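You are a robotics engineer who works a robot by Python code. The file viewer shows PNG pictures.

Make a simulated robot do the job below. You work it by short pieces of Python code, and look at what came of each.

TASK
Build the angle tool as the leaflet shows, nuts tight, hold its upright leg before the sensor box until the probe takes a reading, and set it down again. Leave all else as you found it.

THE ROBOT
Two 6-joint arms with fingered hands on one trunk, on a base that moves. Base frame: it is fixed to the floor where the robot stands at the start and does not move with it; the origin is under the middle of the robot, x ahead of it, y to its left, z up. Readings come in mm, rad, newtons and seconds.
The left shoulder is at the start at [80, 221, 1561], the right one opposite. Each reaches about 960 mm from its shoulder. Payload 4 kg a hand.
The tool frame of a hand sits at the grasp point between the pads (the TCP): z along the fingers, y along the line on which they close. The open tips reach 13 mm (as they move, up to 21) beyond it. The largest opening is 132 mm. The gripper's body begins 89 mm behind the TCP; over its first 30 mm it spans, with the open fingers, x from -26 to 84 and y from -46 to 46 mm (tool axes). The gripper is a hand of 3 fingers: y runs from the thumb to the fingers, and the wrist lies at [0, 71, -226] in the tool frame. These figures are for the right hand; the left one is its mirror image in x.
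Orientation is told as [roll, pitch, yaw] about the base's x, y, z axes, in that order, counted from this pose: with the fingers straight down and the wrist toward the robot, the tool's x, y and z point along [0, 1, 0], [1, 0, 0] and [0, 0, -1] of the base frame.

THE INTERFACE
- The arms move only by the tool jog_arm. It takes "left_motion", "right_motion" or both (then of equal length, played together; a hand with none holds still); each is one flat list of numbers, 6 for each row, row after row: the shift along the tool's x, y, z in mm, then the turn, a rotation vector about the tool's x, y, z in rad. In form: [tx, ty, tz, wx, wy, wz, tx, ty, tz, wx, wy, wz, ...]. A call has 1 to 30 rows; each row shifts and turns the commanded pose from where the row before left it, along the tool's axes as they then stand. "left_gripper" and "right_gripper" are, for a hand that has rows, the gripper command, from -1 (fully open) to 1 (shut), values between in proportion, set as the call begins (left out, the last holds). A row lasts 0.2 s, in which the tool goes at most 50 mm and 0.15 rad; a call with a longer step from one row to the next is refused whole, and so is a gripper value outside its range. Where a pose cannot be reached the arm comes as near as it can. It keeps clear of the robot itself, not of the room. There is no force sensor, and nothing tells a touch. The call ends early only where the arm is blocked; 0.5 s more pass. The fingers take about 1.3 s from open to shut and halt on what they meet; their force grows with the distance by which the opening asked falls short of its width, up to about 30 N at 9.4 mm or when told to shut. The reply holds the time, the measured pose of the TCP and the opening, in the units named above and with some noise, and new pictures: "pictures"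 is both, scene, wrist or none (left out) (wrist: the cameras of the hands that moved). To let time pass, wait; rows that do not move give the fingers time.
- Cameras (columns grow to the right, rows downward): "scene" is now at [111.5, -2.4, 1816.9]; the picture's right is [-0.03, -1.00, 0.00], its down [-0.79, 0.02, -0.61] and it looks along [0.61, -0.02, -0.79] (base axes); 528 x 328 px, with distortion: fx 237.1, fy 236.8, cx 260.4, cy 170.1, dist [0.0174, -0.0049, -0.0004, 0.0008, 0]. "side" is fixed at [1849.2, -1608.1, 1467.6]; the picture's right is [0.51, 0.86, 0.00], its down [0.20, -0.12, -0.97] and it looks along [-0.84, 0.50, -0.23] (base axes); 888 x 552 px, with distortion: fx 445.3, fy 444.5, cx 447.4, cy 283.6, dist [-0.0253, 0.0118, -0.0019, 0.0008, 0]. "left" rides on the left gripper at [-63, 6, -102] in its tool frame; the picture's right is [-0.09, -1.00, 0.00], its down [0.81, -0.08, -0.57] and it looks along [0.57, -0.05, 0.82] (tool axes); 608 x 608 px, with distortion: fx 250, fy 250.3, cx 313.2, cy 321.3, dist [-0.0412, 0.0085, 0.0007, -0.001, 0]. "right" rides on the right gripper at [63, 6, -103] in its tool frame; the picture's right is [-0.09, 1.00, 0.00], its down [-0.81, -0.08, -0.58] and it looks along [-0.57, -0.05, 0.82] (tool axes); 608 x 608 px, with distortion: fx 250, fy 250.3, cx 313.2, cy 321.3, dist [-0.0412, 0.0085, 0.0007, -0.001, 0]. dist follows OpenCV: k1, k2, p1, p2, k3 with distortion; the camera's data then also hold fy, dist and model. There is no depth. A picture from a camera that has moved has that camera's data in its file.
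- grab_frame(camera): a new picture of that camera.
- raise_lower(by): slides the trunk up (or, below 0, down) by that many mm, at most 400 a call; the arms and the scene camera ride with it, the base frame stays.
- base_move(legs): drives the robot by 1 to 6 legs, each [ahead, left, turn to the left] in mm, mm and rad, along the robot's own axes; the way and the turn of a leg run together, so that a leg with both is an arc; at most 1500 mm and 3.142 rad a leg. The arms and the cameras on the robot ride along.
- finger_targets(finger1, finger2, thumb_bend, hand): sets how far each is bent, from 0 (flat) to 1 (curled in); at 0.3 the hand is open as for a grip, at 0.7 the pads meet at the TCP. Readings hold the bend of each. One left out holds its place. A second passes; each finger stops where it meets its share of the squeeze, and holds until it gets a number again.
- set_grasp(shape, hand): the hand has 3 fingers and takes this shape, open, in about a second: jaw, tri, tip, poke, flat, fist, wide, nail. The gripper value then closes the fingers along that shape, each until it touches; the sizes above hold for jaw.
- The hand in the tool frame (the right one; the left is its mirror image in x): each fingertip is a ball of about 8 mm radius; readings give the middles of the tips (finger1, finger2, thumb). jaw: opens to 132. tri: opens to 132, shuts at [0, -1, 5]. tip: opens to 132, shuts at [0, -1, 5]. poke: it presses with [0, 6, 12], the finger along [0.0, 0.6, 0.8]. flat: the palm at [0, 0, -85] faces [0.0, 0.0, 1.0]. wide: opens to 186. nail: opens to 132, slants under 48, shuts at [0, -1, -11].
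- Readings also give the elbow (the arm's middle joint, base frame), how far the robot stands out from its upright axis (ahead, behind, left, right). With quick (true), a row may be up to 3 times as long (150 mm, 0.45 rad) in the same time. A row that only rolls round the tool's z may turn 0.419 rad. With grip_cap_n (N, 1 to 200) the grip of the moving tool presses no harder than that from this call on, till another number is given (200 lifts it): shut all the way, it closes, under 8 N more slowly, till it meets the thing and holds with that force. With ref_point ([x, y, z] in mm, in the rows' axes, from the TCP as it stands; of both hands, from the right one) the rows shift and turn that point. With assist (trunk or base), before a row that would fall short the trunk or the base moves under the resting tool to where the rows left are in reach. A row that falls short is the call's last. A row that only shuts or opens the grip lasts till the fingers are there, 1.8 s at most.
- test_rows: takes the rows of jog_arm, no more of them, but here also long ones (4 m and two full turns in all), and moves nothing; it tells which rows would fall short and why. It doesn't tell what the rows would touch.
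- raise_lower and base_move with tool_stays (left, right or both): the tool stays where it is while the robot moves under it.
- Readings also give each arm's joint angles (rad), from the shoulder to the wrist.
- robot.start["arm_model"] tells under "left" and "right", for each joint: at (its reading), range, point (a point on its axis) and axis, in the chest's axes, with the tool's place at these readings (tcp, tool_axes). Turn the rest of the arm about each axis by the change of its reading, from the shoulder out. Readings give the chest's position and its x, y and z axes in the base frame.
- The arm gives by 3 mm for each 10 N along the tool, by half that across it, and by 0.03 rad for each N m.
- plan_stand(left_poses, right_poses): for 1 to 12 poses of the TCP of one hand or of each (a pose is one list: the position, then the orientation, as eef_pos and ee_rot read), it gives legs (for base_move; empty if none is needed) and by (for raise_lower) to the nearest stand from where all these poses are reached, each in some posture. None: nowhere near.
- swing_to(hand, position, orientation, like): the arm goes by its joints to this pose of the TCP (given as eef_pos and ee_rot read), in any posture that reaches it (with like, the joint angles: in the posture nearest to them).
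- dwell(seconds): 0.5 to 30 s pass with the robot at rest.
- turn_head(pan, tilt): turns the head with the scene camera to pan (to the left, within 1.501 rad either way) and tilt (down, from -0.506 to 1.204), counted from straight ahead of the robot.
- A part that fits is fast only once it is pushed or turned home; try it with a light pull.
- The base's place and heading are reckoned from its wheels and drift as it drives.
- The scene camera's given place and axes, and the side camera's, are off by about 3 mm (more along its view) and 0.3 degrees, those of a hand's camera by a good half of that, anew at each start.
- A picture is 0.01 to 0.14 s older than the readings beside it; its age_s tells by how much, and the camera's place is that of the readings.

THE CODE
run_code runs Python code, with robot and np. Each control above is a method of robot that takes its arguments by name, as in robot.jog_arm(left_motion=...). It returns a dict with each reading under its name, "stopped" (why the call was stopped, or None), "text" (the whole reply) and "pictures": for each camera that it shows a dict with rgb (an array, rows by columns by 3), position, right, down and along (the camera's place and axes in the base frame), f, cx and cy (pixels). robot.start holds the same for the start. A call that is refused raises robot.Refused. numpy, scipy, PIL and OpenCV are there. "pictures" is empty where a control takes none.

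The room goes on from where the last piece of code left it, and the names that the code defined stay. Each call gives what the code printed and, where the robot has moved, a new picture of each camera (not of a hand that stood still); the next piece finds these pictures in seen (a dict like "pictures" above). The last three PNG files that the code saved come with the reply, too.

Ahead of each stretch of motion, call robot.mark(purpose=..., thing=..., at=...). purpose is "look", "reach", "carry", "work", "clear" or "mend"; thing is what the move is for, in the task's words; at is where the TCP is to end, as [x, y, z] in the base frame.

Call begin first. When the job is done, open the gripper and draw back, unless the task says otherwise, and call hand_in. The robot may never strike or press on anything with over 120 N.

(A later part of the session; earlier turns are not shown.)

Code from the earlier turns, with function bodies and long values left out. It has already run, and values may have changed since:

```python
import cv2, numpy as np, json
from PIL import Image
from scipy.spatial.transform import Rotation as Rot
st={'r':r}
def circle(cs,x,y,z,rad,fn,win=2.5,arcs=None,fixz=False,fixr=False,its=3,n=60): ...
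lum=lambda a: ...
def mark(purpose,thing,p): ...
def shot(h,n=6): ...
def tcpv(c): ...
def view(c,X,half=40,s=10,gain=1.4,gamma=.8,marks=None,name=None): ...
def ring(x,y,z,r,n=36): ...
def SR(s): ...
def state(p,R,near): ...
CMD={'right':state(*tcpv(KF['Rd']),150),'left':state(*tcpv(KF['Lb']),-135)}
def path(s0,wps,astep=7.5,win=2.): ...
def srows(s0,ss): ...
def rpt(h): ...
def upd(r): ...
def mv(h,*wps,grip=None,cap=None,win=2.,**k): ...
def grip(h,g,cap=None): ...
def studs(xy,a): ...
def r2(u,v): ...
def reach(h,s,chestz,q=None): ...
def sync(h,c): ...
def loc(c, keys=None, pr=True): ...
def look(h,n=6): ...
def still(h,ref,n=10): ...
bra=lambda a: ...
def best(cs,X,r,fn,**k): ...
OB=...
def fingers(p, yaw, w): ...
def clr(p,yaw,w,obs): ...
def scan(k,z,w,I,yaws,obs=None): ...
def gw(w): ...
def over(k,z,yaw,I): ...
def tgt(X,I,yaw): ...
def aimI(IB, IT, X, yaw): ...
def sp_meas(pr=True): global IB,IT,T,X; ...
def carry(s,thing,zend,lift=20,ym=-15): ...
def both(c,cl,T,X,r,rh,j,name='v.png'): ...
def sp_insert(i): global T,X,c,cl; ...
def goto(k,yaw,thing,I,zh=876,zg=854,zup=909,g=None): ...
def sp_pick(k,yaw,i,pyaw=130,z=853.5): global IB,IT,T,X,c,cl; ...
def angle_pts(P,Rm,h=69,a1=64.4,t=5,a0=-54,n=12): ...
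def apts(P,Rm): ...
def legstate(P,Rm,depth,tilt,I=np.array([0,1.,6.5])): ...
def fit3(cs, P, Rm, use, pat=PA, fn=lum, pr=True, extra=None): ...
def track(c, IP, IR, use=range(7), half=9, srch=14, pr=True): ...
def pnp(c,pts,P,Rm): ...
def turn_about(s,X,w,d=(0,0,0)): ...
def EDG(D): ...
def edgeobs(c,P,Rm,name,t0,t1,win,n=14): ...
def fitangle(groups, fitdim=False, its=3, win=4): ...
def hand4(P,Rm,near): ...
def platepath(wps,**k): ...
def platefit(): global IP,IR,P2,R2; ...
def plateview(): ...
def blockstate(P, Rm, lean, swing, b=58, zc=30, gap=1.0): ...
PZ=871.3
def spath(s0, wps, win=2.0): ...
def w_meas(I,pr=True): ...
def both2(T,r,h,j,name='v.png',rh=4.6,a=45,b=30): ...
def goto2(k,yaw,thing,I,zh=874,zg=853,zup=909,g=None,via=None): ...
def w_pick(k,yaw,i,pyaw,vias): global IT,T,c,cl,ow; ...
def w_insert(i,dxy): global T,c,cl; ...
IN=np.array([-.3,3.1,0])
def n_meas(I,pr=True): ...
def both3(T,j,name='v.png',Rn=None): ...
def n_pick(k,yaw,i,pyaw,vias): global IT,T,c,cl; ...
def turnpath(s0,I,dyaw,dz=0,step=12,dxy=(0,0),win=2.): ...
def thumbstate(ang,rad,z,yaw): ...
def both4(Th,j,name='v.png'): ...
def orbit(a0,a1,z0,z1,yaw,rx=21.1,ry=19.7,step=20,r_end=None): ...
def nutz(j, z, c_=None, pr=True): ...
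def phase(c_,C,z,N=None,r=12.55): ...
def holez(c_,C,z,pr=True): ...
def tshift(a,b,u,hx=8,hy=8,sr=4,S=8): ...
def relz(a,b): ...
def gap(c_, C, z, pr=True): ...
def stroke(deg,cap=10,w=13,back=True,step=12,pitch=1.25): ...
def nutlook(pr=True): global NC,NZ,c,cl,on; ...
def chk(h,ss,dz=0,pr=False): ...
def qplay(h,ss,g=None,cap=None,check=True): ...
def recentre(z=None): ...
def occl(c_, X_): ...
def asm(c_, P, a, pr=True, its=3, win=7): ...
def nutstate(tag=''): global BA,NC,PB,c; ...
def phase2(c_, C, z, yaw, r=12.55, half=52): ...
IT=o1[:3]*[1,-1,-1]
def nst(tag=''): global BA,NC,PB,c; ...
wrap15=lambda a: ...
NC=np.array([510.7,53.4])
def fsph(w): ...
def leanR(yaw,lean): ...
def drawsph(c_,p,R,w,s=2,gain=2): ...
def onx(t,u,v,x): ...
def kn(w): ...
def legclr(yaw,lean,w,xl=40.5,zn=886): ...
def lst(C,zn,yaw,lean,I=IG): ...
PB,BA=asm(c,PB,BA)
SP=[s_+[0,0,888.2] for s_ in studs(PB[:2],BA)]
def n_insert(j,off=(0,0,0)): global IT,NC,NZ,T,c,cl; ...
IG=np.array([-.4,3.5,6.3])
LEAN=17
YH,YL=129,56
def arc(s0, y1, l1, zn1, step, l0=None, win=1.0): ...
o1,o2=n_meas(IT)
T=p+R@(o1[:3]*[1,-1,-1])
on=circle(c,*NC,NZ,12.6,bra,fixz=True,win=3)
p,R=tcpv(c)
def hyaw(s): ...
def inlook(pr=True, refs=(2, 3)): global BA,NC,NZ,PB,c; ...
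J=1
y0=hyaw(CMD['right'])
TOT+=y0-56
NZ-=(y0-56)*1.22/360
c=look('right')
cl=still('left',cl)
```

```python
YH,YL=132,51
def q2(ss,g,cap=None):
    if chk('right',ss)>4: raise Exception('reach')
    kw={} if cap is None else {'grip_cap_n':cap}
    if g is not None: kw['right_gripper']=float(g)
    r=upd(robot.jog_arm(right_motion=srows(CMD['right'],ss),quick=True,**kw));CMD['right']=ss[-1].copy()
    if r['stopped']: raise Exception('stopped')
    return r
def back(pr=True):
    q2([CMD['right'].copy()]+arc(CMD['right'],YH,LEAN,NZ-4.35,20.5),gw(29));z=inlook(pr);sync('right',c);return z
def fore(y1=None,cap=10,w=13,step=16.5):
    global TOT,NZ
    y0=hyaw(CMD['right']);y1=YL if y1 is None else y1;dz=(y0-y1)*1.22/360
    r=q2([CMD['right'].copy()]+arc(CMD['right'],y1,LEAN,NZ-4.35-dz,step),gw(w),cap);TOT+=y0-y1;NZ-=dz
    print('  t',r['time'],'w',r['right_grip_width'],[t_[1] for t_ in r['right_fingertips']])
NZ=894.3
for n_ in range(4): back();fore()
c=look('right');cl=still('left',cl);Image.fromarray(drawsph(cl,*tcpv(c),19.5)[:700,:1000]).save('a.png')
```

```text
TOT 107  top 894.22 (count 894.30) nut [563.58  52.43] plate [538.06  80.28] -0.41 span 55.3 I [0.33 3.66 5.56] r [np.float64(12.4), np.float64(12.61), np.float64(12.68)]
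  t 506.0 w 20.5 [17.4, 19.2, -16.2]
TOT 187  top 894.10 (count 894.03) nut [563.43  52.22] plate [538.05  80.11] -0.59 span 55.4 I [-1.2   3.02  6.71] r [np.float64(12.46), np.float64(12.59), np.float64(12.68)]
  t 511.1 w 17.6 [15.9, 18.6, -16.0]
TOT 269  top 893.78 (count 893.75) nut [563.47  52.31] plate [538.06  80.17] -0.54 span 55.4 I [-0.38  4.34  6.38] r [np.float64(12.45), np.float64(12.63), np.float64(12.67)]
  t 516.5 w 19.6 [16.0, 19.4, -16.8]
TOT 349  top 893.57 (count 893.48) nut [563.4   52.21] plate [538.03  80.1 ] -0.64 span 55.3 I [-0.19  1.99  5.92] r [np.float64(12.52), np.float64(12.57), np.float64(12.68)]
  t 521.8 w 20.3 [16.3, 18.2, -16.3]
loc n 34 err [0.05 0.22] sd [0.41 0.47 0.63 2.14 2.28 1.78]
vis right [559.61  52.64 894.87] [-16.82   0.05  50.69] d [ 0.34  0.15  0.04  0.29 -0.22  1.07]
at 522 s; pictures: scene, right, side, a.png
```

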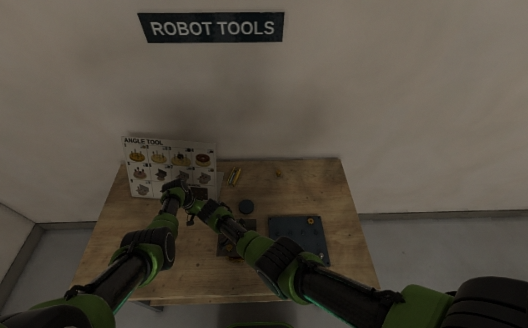

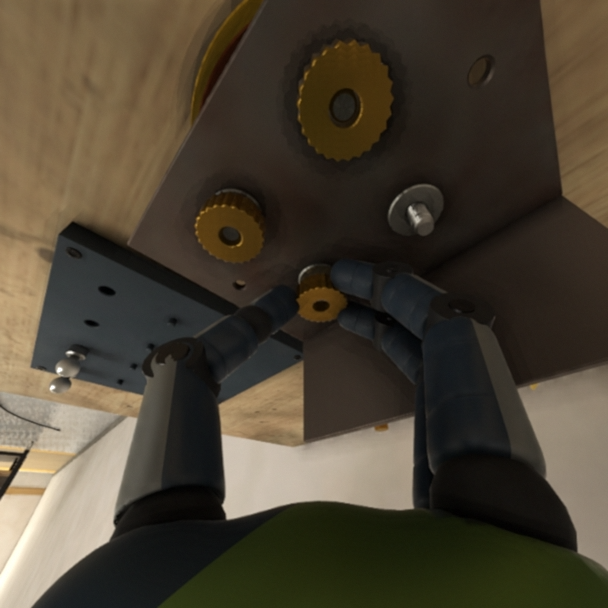

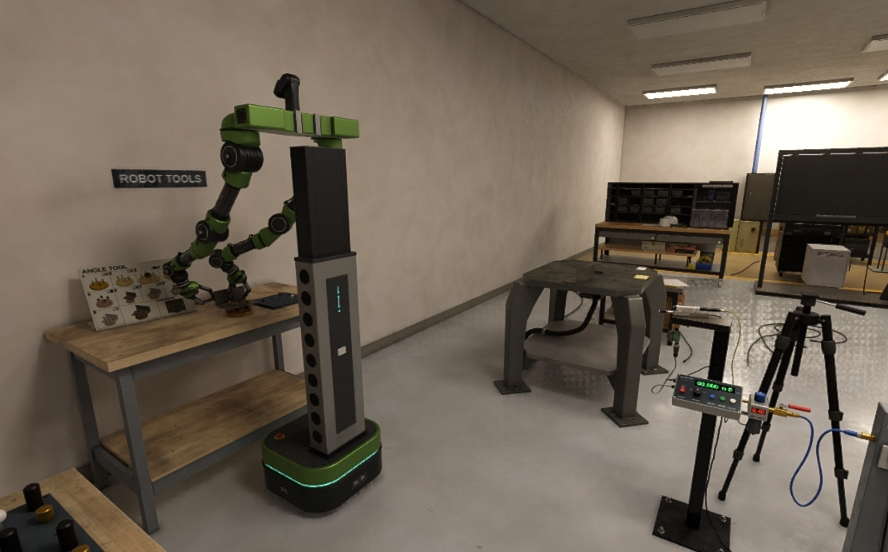

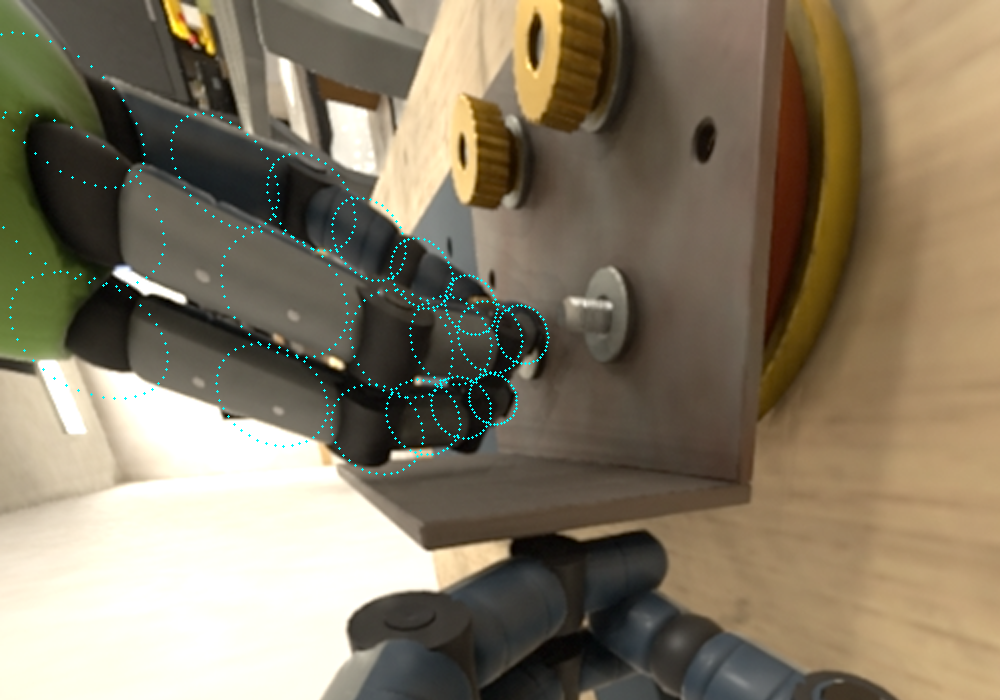

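```python
def back(pr=True,k=.4):
    q2([CMD['right'].copy()]+arc(CMD['right'],YH,LEAN,NZ-4.35,20.5),gw(29));z=inlook(pr);s=state(*tcpv(c),CMD['right'][3]);CMD['right']=CMD['right']+k*(s-CMD['right']);return z
while TOT<1230:
    z=back()
    if abs(z-NZ)>.8: print('height off');break
    fore()
```

```text
TOT 431  top 893.33 (count 893.20) nut [563.31  52.13] plate [538.08  80.01] -0.75 span 55.4 I [-1.21  4.72  6.04] r [np.float64(12.53), np.float64(12.6), np.float64(12.68)]
  t 526.9 w 20.2 [14.8, 17.9, -15.5]
TOT 512  top 893.01 (count 892.93) nut [563.4   52.21] plate [538.06  80.07] -0.63 span 55.3 I [0.1  3.83 6.38] r [np.float64(12.49), np.float64(12.6), np.float64(12.68)]
  t 532.1 w 19.8 [16.3, 17.7, -16.0]
TOT 592  top 892.76 (count 892.65) nut [563.34  52.07] plate [538.1   79.98] -0.77 span 55.4 I [-0.53  3.65  6.24] r [np.float64(12.57), np.float64(12.61), np.float64(12.71)]
  t 537.2 w 18.6 [16.0, 19.2, -15.9]
TOT 674  top 892.47 (count 892.38) nut [563.36  52.1 ] plate [538.05  80.  ] -0.69 span 55.5 I [-0.74  3.51  7.04] r [np.float64(12.5), np.float64(12.62), np.float64(12.69)]
  t 542.6 w 21.0 [14.7, 17.9, -17.0]
TOT 755  top 892.22 (count 892.10) nut [563.35  52.11] plate [538.08  80.02] -0.75 span 55.4 I [-0.2   3.63  6.64] r [np.float64(12.48), np.float64(12.58), np.float64(12.67)]
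  t 547.9 w 19.5 [15.9, 19.2, -16.5]
TOT 836  top 891.91 (count 891.83) nut [563.32  52.05] plate [538.07  79.97] -0.77 span 55.4 I [-0.71  3.43  5.75] r [np.float64(12.55), np.float64(12.6), np.float64(12.68)]
  t 553.0 w 18.5 [16.8, 19.4, -15.9]
TOT 917  top 891.71 (count 891.55) nut [563.3   52.05] plate [538.03  79.94] -0.73 span 55.3 I [-0.53  2.83  6.94] r [np.float64(12.51), np.float64(12.62), np.float64(12.69)]
  t 558.2 w 18.0 [14.8, 18.2, -16.8]
TOT 998  top 891.42 (count 891.28) nut [563.28  51.99] plate [538.04  79.9 ] -0.76 span 55.4 I [-0.3   4.12  5.61] r [np.float64(12.55), np.float64(12.61), np.float64(12.7)]
  t 563.7 w 19.5 [16.4, 17.7, -16.6]
TOT 1079  top 891.11 (count 891.01) nut [563.32  52.06] plate [538.    79.96] -0.66 span 55.3 I [0.13 3.75 5.99] r [np.float64(12.43), np.float64(12.59), np.float64(12.7)]
  t 568.8 w 19.0 [17.2, 18.4, -17.0]
TOT 1160  top 890.78 (count 890.73) nut [563.31  51.97] plate [537.96  79.91] -0.69 span 55.3 I [-0.88  3.42  5.81] r [np.float64(12.44), np.float64(12.62), np.float64(12.68)]
  t 573.9 w 18.6 [15.5, 18.8, -16.2]
at 574 s; pictures: scene, right, side
```

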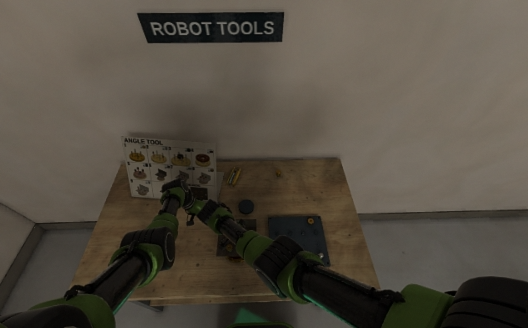

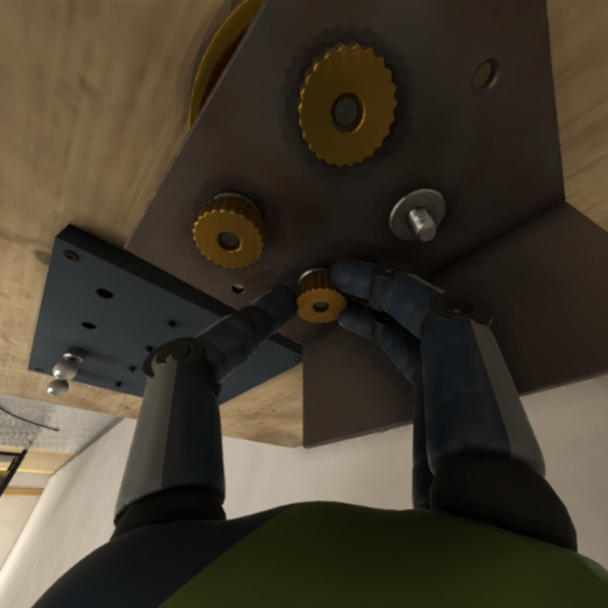

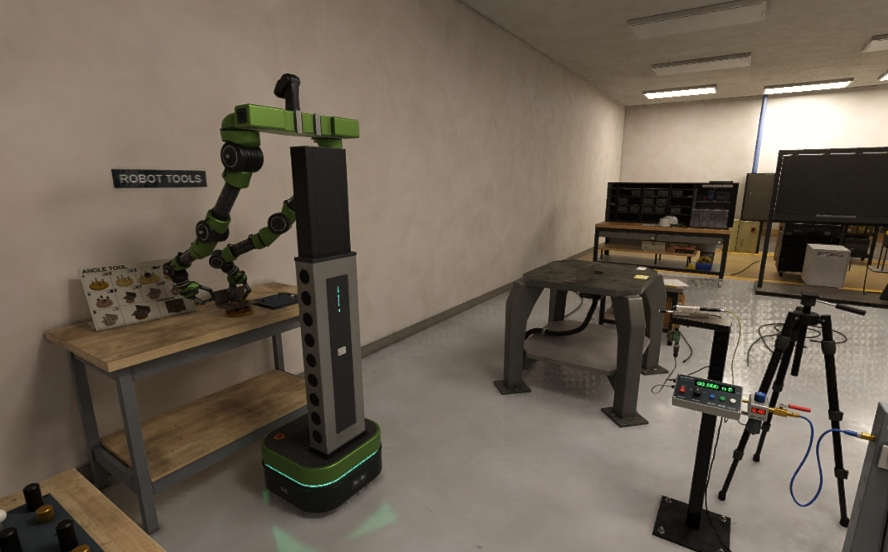

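```python
def gst(tag=''):
    inlook(False);on=circle(c,*NC,NZ,4.2,lum,fixz=True,win=1.5);p,R=tcpv(c);y=np.degrees(np.arctan2(R[1,1],R[0,1]));ph=phase2(c,on[:2],NZ,y)
    I=R.T@(np.r_[on[:2],NZ-4.35]-p)
    print(tag,'TOT %d'%TOT,'plate',PB[:2],'%.2f'%BA,'hand %.1f'%y,'knurl on plate %.1f'%((ph[0]-BA)%15),'in hand %.1f'%((ph[0]-y)%15),'amp %.1f %.1f'%ph[1:],'I',I,[t_[1] for t_ in st['r']['right_fingertips']])
    return (ph[0]-BA)%15,(ph[0]-y)%15,I[0]
def more(deg,g=None,cap=None):
    global TOT,NZ
    s0=CMD['right'].copy();y0=hyaw(s0);X0=s0[:3]+SR(s0)@IG;out=[] if g is None else [s0]
    for q in path(np.zeros(6),[dict(yaw=deg,a=11)],win=1.): out.append(turn_about(s0,X0,[0,0,-np.radians(q[3])],[0,0,-q[3]*1.22/360]))
    q2(out,g,cap);TOT+=deg;NZ=max(NZ-deg*1.22/360,890.15)
back();k0=gst('open');fore(cap=25,w=8);k1=gst('end')
back();k0=gst('open');more(40,gw(6),200);k1=gst('+40')
```

```text
TOT 1241  top 890.40 (count 890.46) nut [563.35  52.03] plate [537.85  79.96] -0.50 span 55.2 I [-0.77  3.59  5.56] r [np.float64(12.36), np.float64(12.62), np.float64(12.7)]
open TOT 1241 plate [537.86  79.93] -0.54 hand 131.8 knurl on plate 2.2 in hand 4.9 amp 0.7 0.3 I [-1.14  3.62  5.66] [21.5, 23.4, -23.0]
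  t 579.1 w 21.3 [14.7, 17.1, -16.0]
end TOT 1322 plate [538.27  81.26] -1.07 hand 51.2 knurl on plate 12.7 in hand 5.4 amp 0.6 0.6 I [-1.18  3.49  4.83] [14.7, 17.1, -16.0]
TOT 1322  top 890.40 (count 890.18) nut [563.14  52.01] plate [538.01  79.9 ] -0.89 span 55.3 I [0.9  3.32 5.78] r [np.float64(12.6), np.float64(12.59), np.float64(12.67)]
open TOT 1322 plate [538.   79.9] -0.87 hand 132.0 knurl on plate 11.9 in hand 14.0 amp 0.6 0.2 I [0.34 3.35 5.97] [22.4, 22.7, -23.7]
+40 TOT 1362 plate [538.25  80.3 ] -0.87 hand 92.2 knurl on plate 6.9 in hand 3.8 amp 0.4 0.8 I [-0.77  3.3   6.06] [15.4, 17.5, -15.3]
at 584 s; pictures: scene, right, side
```

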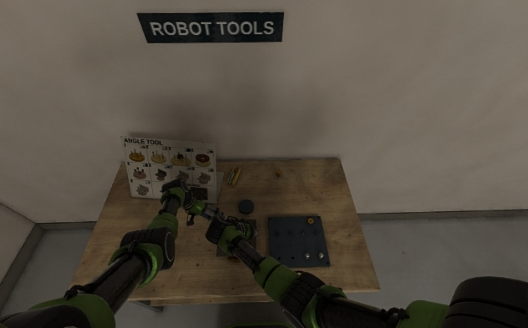

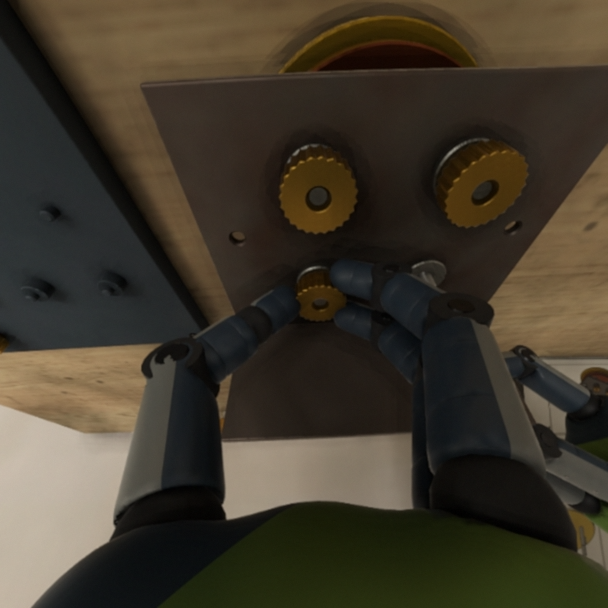

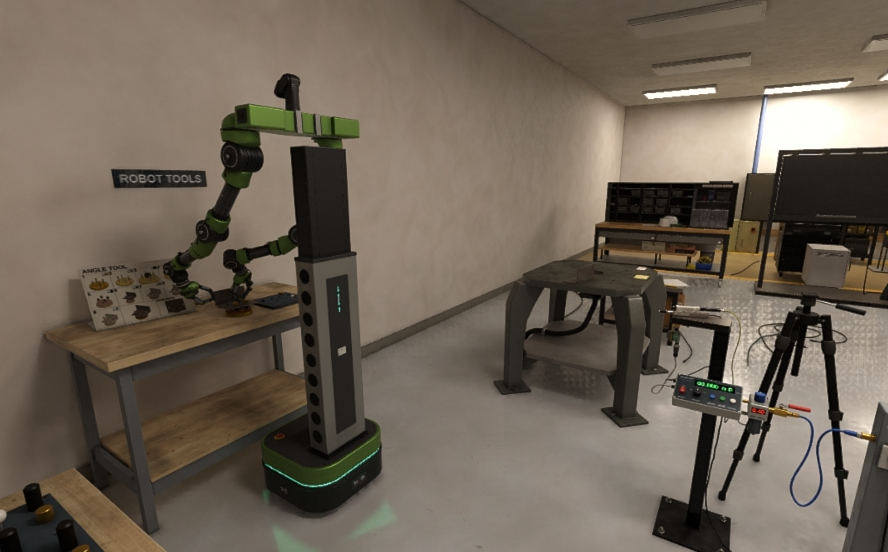

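```python
for n_ in range(2):
    more(20);k1=gst('+20')
    if k1[2]<-2.3: break
view(c,np.r_[NC,NZ],half=45,s=10,gain=2,gamma=.75,name='c.png');
```

```text
+20 TOT 1382 plate [538.07  81.17] -1.21 hand 72.2 knurl on plate 4.7 in hand 6.3 amp 0.6 0.9 I [-0.21  3.23  4.79] [15.2, 17.5, -15.3]
+20 TOT 1402 plate [538.74  81.45] -1.19 hand 52.2 knurl on plate 1.0 in hand 7.6 amp 0.7 0.7 I [-1.48  3.28  6.25] [15.2, 17.5, -15.3]
at 586 s; pictures: scene, right, side, c.png
```

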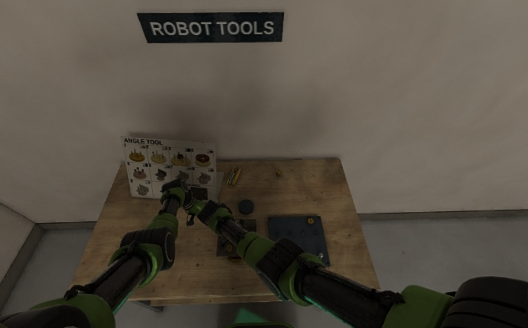

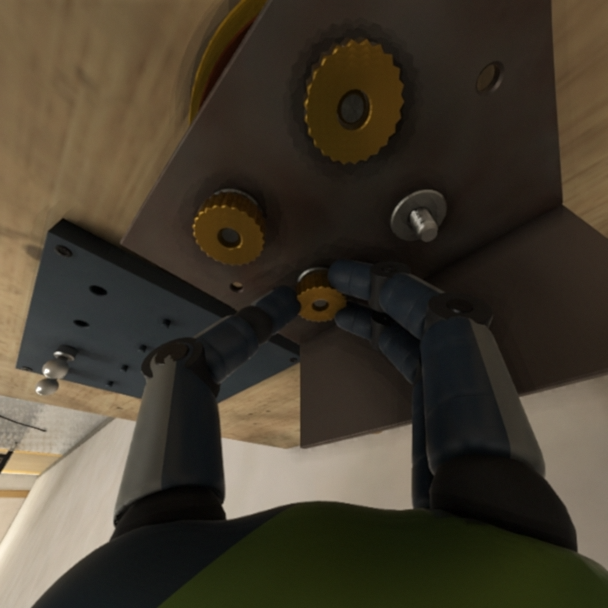

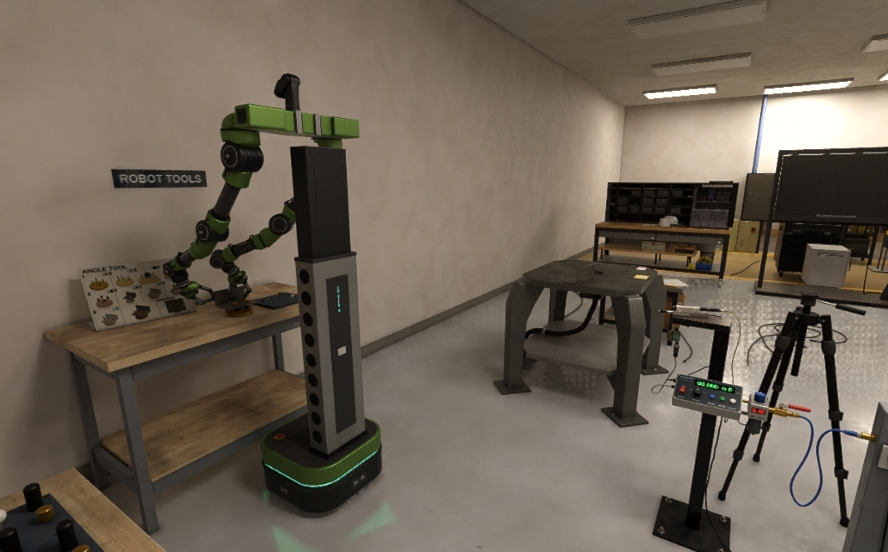

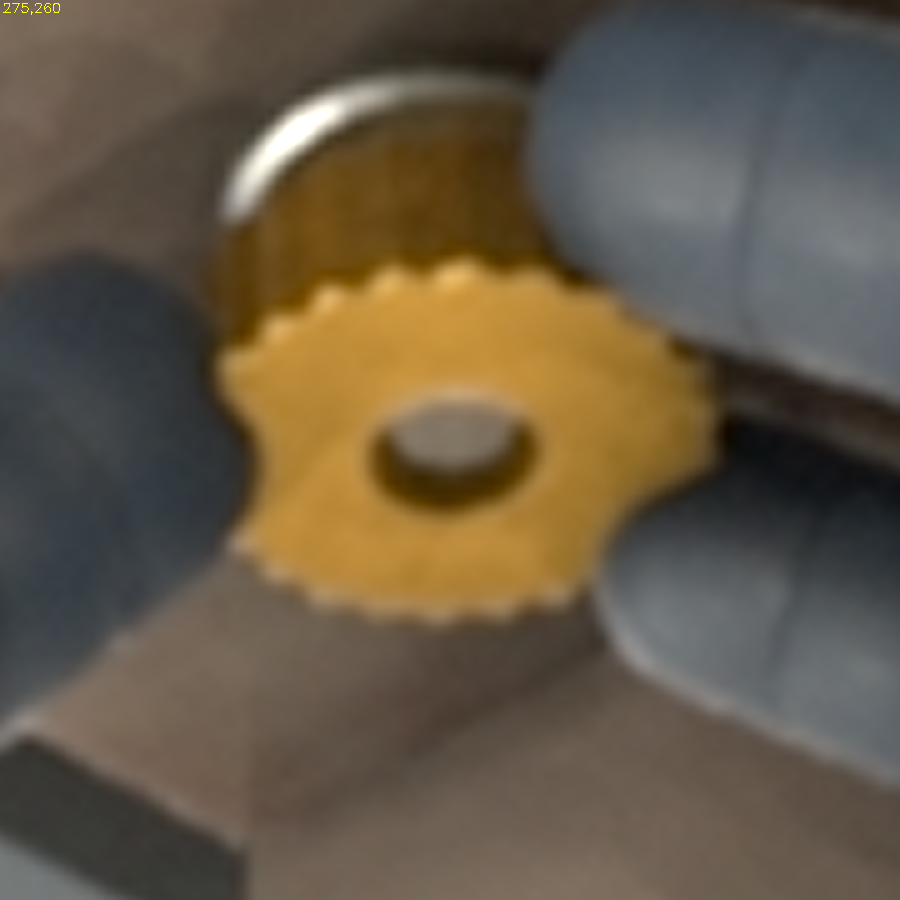

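```python
back();k0=gst('open');more(22,gw(6),200);k1=gst('+22')
for n_ in range(5):
    k0=k1;more(11);k1=gst('+11');adv=(k0[0]-k1[0]+2.5)%15-2.5;print('   advanced %.1f'%adv)
    if adv<3 and k1[2]<-2: break
view(c,np.r_[NC,NZ],half=45,s=10,gain=2,gamma=.75,name='c.png');
```

```text
TOT 1402  top 890.09 (count 890.15) nut [563.18  52.  ] plate [537.98  79.95] -0.86 span 55.3 I [0.34 3.76 6.44] r [np.float64(12.52), np.float64(12.58), np.float64(12.67)]
open TOT 1402 plate [537.97  79.96] -0.82 hand 132.1 knurl on plate 1.1 in hand 3.2 amp 0.4 0.4 I [0.24 3.82 6.47] [21.6, 22.5, -23.0]
+22 TOT 1424 plate [537.9   80.54] -0.95 hand 110.7 knurl on plate 7.3 in hand 0.7 amp 0.8 0.6 I [-1.1   3.23  6.05] [14.6, 16.8, -16.3]
+11 TOT 1435 plate [537.95  80.86] -1.04 hand 99.6 knurl on plate 11.8 in hand 1.2 amp 0.8 0.5 I [-0.7   3.27  5.52] [14.6, 16.8, -16.3]
   advanced 10.5
+11 TOT 1446 plate [537.88  81.01] -1.06 hand 88.4 knurl on plate 1.4 in hand 1.9 amp 0.8 0.5 I [-1.19  3.18  6.  ] [14.3, 16.8, -16.3]
   advanced 10.5
+11 TOT 1457 plate [538.03  80.6 ] -1.20 hand 77.5 knurl on plate 6.9 in hand 3.2 amp 0.7 0.5 I [-0.99  3.08  5.79] [14.3, 16.8, -16.3]
   advanced 9.5
+11 TOT 1468 plate [538.53  80.85] -1.30 hand 66.7 knurl on plate 13.1 in hand 5.1 amp 0.8 0.7 I [-1.24  3.1   5.95] [14.3, 17.5, -16.3]
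   advanced 8.8
+11 TOT 1479 plate [538.69  81.31] -1.28 hand 55.5 knurl on plate 13.1 in hand 1.3 amp 0.8 0.5 I [-3.45  2.89  6.85] [10.4, 17.5, -16.3]
   advanced 0.0
at 595 s; pictures: scene, right, side, c.png
```

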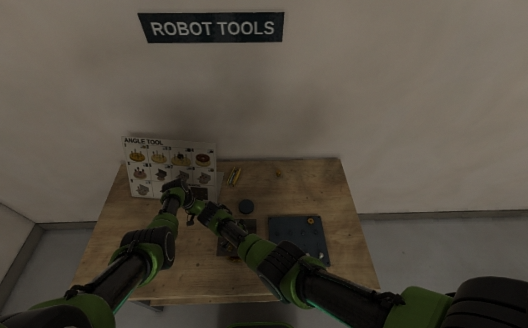

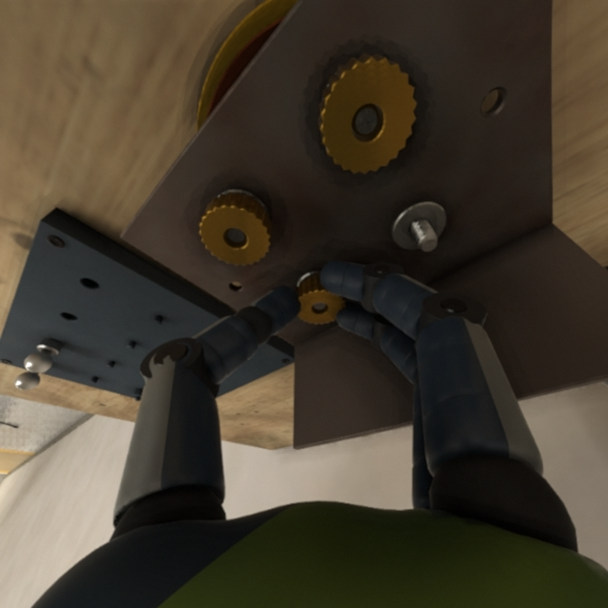

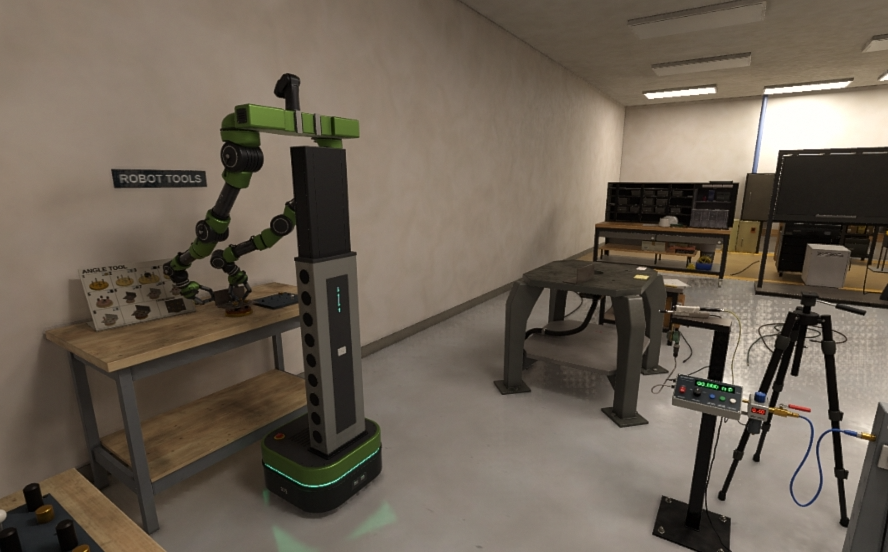

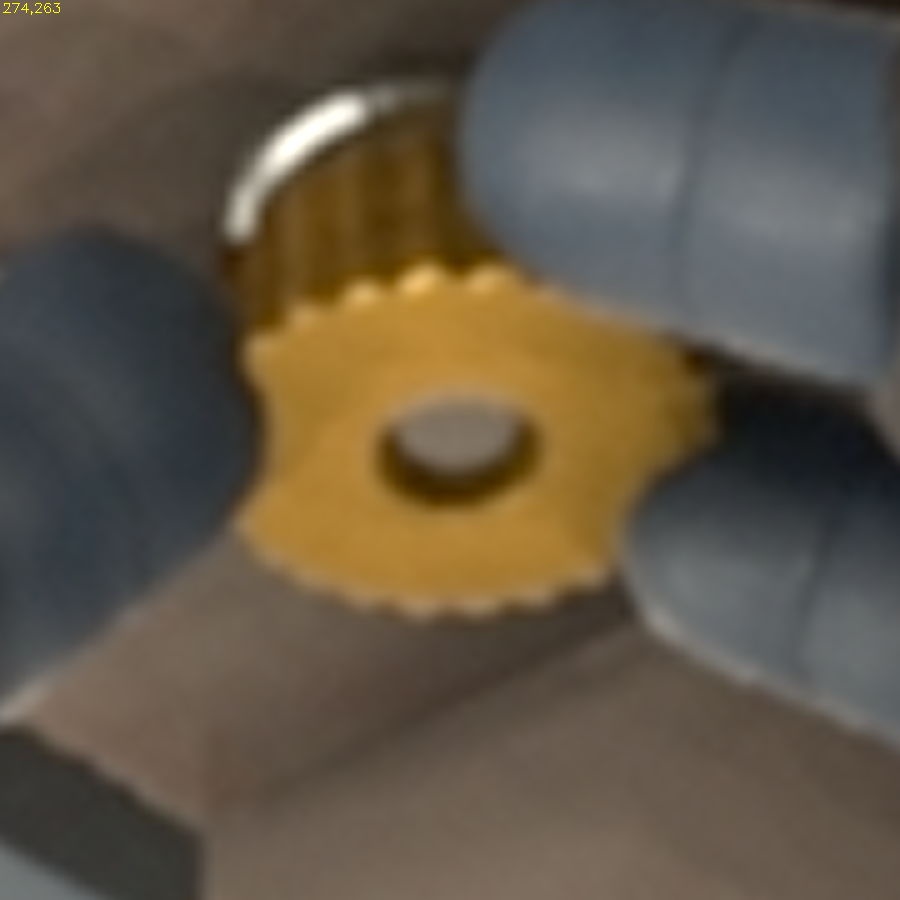

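```python
NC1=NC.copy();print('reach',[(cz,[round(reach('right',lst(studs(PB[:2],BA)[0],z_,51,17),cz)[1],1) for z_ in(886,890)],reach('right',lst(studs(PB[:2],BA)[0],886,51,17),cz)[0][[3,5]].round(2)) for cz in(1530,1523,1516)],st['r']['chest position'])
mark('clear','knurled nut',[*NC,913]);grip('right',gw(31))
c=look('right');s=state(*tcpv(c),CMD['right'][3]);CMD['right']=CMD['right']+.6*(s-CMD['right'])
s1=lst(NC,907.5,80,11);sA=over('nutA',916,113,IN);mark('reach','knurled nut',[*sA[:2],853])
mv('right',dict(p=lst(NC,897,62,16),v=12),dict(p=s1,v=14),dict(p=[558,-5,915,100,0,0],v=35),dict(p=[578,-85,916,106,0,0],v=45),dict(p=sA,v=45),grip=gw(33))
z0=st['r']['chest position'][2];L0=np.array(st['r']['left_eef_pos']);r=upd(robot.raise_lower(by=-42,tool_stays='left'));print(r['chest position'],np.array(r['left_eef_pos'])-L0)
CMD['right'][2]-=42;rpt('right');rpt('left')
c=look('right');k='nutA';on=circle(c,*OB[k][:2],850.8,12.8,bra,fixz=True,win=4);on=circle(c,*on[:2],850.8,12.8,bra,fixz=True,win=1.5);print(on)
view(c,on[:3],half=70,s=7,gain=1.8,gamma=.75,marks=[ring(*on[:4])],name='a.png');
```

```text
reach [(1530, [np.float64(0.0), np.float64(0.0)], array([ 0.32, -1.81])), (1523, [np.float64(0.0), np.float64(0.0)], array([ 0.45, -1.88])), (1516, [np.float64(0.0), np.float64(0.0)], array([ 0.53, -1.93]))] [-122.4, -1133.8, 1565.3]
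right t 596.1 cmd [560.24  51.09 891.59  53.83  -9.84 -13.82] read-cmd [ 2.2   0.13 -0.79  0.11  0.38  0.09] w 28.6 tips [[11.7, 17.5, 3.6], [-11.7, 23.0, 5.5], [0.2, -21.3, 2.9]]
loc n 23 err [0.04 0.22] sd [0.41 0.51 0.69 2.2  2.3  2.02]
vis right [559.98  50.9  891.27] [-16.61  -0.27  55.03] d [ 0.51  0.87 -0.29  1.14 -0.5   0.45]
right t 599.8 cmd [ 635.34 -244.97  916.    113.      0.      0.  ] read-cmd [ 2.19 -1.2   0.    0.33  0.3  -0.12] w 31.8 tips [[11.3, 23.6, 5.1], [-11.9, 24.0, 5.8], [-0.2, -25.5, 3.8]]
[-123.5, -1132.0, 1523.4] [ 0.  -1.4  1.4]
right t 601.4 cmd [ 635.34 -244.97  874.    113.      0.      0.  ] read-cmd [ 3.45 -2.23 -1.1   0.33  0.3  -0.12] w 31.8 tips [[11.3, 23.6, 5.1], [-11.9, 24.0, 5.8], [-0.2, -25.5, 3.8]]
left t 601.4 cmd [634.53 146.59 896.87 -97.39 -56.27  11.21] read-cmd [ 0.97  2.32  1.23 -0.11 -0.18  0.07] w 0.0 tips [[-11.8, -0.5, 3.1], [11.7, -1.4, 2.3], [-0.6, -0.5, -0.2]]
loc n 532 err [0.04 0.08] sd [0.05 0.09 0.06 0.25 0.27 0.26]
vis right [ 635.59 -246.22  874.31] [ -0.15  -0.13 113.27] d [-0.01  0.32 -0.04  0.87 -0.48 -0.05]
[ 634.6  -241.86  850.8    12.82    0.08   60.  ]
at 601 s; pictures: scene, right, side, a.png
```

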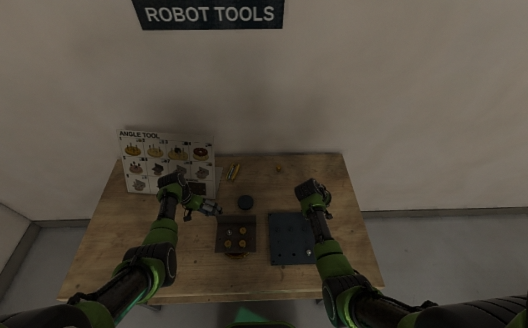

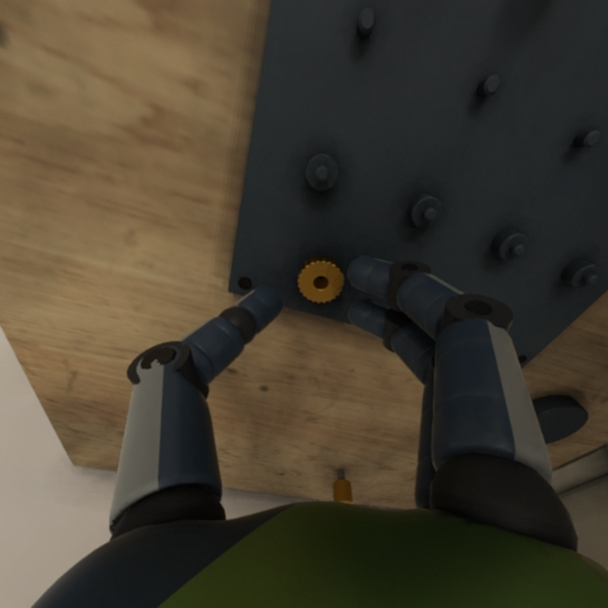

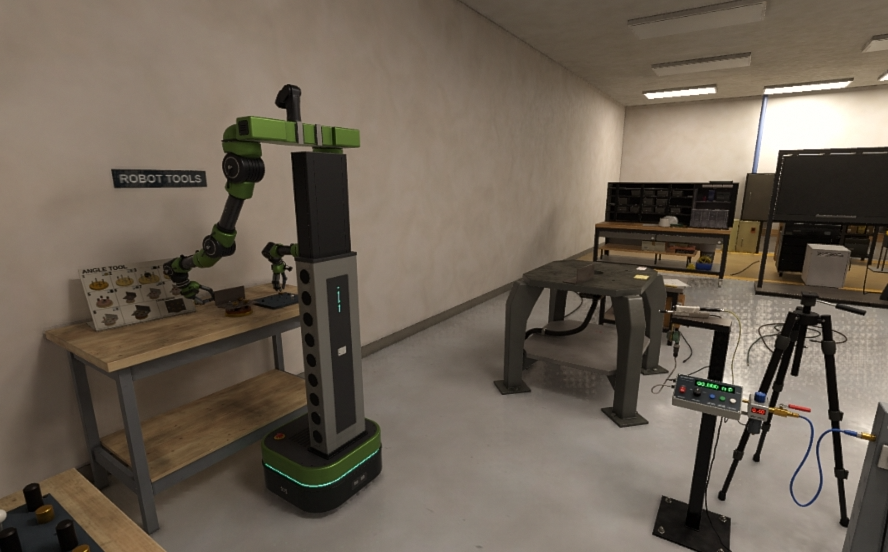

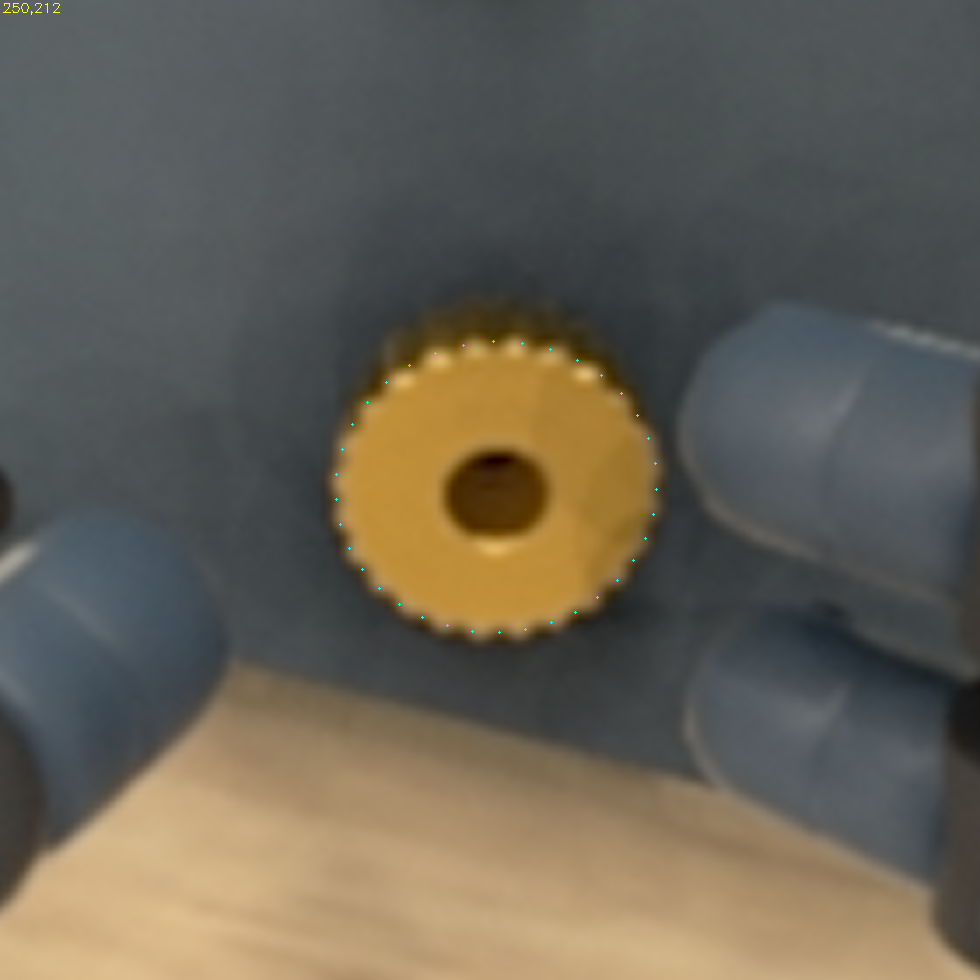

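```python
SP=[s_+[0,0,888.2] for s_ in studs([538.0,80.1],-1.0)]
n_pick('nutA',113,0,116,[[578,-95,905,112],[553,-25,914,112],[559,85,914,114]])
PB,BA=asm(c,PB,BA);SP=[s_+[0,0,888.2] for s_ in studs(PB[:2],BA)];print(SP[0],T-SP[0])
for j in (1,2,3): print(j,SP[j],circle(c,*SP[j][:2],890.2,12.6,bra,fixz=True,win=2.5))
```

```text
right t 602.7 cmd [ 635.53 -244.83  852.4   113.      0.      0.  ] read-cmd [ 0.83  1.34 -0.1  -0.18 -0.33  0.05] w 31.8 tips [[11.3, 23.6, 5.1], [-11.9, 24.0, 5.8], [-0.2, -25.5, 3.8]]
right t 603.8 cmd [ 635.53 -244.83  852.4   113.      0.      0.  ] read-cmd [ 1.    1.25 -0.4  -0.18 -0.29 -0.06] w 20.0 tips [[12.1, 17.5, 5.1], [-12.0, 16.8, 4.7], [0.2, -16.6, 2.7]]
loc n 459 err [0.04 0.08] sd [0.05 0.1  0.06 0.24 0.27 0.3 ]
vis right [ 635.82 -244.13  852.35] [  0.16   0.34 112.79] d [ 1.28 -0.07 -0.01  1.41 -0.12 -0.85]
was [0.24 2.57 1.53]
outer [-0.32 -3.21 -1.53 12.88  0.17 60.  ] hole [-0.37 -3.32 -1.53  4.24  0.07 60.  ]
right t 607.0 cmd [565.6  104.62 907.53 116.     0.     0.  ] read-cmd [ 0.1  -0.57  1.87  0.08  0.1   0.05] w 16.1 tips [[12.1, 17.5, 5.1], [-12.1, 16.6, 5.0], [-0.4, -17.6, 3.8]]
loc n 262 err [0.03 0.06] sd [0.19 0.12 0.18 0.58 0.85 0.27]
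vis right [565.53 104.03 910.08] [  0.09  -0.04 116.01] d [ 1.09 -1.24  0.19  0.2  -0.82 -0.41]
outer [ 0.01 -2.6  -1.53 12.68  0.12 60.  ] hole [-0.13 -2.64 -1.53  4.16  0.06 60.  ]
[-0.11 -1.28 20.35]
plate [538.42  80.48 871.3 ] yaw -1.07 n 43 res 0.26
[564.93 107.99 888.2 ] [-0.56 -1.62 20.35]
1 [563.89  52.   888.2 ] [563.64  52.28 890.2   12.67   0.09  60.  ]
2 [512.94 108.96 888.2 ] [513.03 108.88 890.2   12.59   0.12  60.  ]
3 [511.9   52.97 888.2 ] [512.01  53.33 890.2   12.58   0.15  60.  ]
at 607 s; pictures: scene, right, side, v.png
```

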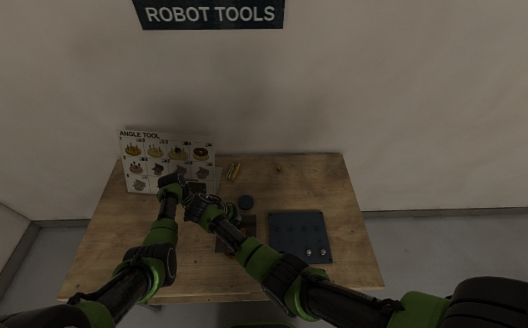

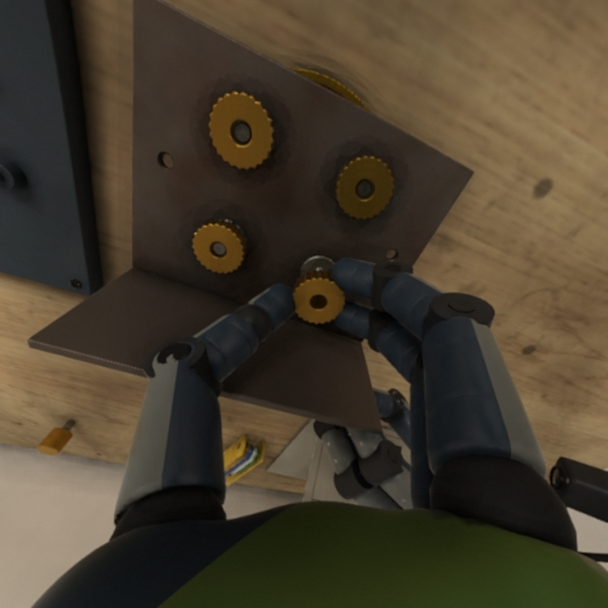

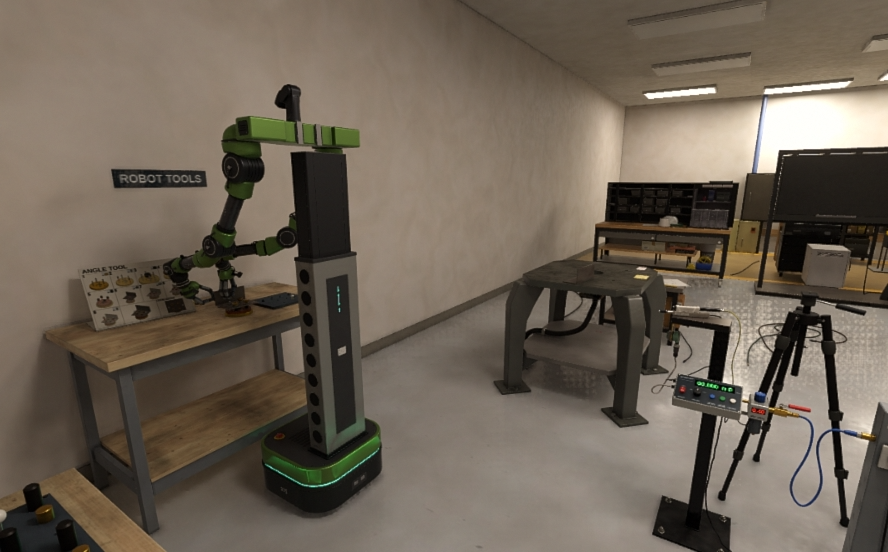

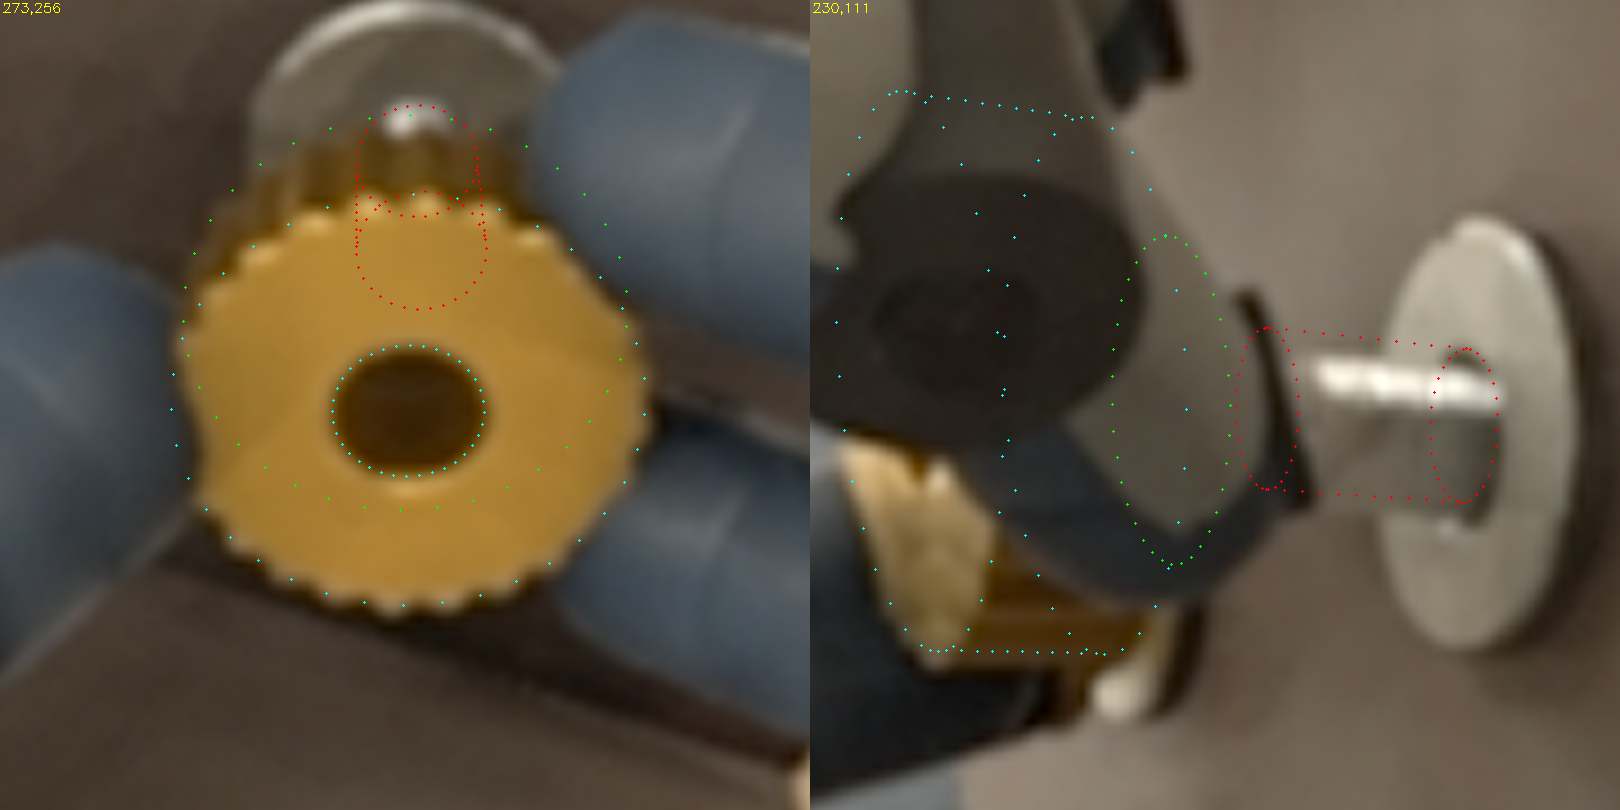

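```python
n_insert(0,[-.1,.05,0])
Image.fromarray(drawsph(cl,*tcpv(c),19.5)[:700,:1000]).save('a.png')
```

```text
right t 608.0 cmd [566.06 106.29 903.39 116.     0.     0.  ] read-cmd [ 0.81 -0.94  0.81  0.08  0.1   0.05] w 16.1 tips [[12.1, 17.5, 5.1], [-12.1, 16.6, 5.0], [-0.4, -17.6, 3.8]]
loc n 231 err [0.03 0.06] sd [0.21 0.14 0.22 0.74 0.99 0.3 ]
vis right [565.66 105.52 904.81] [  0.01  -0.12 116.05] d [-0.22 -1.51 -0.16  0.43 -0.08  1.22]
outer [ 0.03 -2.59 -1.53 12.68  0.11 60.  ] hole [-0.12 -2.63 -1.53  4.16  0.05 60.  ]
off [-0.34 -0.21 15.08]
right t 609.2 cmd [566.3  106.44 894.31 116.     0.     0.  ] read-cmd [ 1.17 -0.39  1.99  0.08  0.1   0.05] w 16.2 tips [[12.1, 17.5, 5.1], [-12.1, 16.6, 5.0], [-0.4, -17.6, 3.8]]
loc n 206 err [0.04 0.07] sd [0.2  0.13 0.16 0.55 0.91 0.32]
vis right [566.15 105.82 895.79] [  0.07  -0.13 116.06] d [ 0.62 -0.3   0.48  1.9   2.76  0.07]
outer [ 0.04 -2.48 -1.53 12.73  0.1  60.  ] hole [-0.08 -2.56 -1.53  4.16  0.04 60.  ]
in [ 0.18 -0.    6.07]
at 609 s; pictures: scene, right, side, v.png, a.png
```

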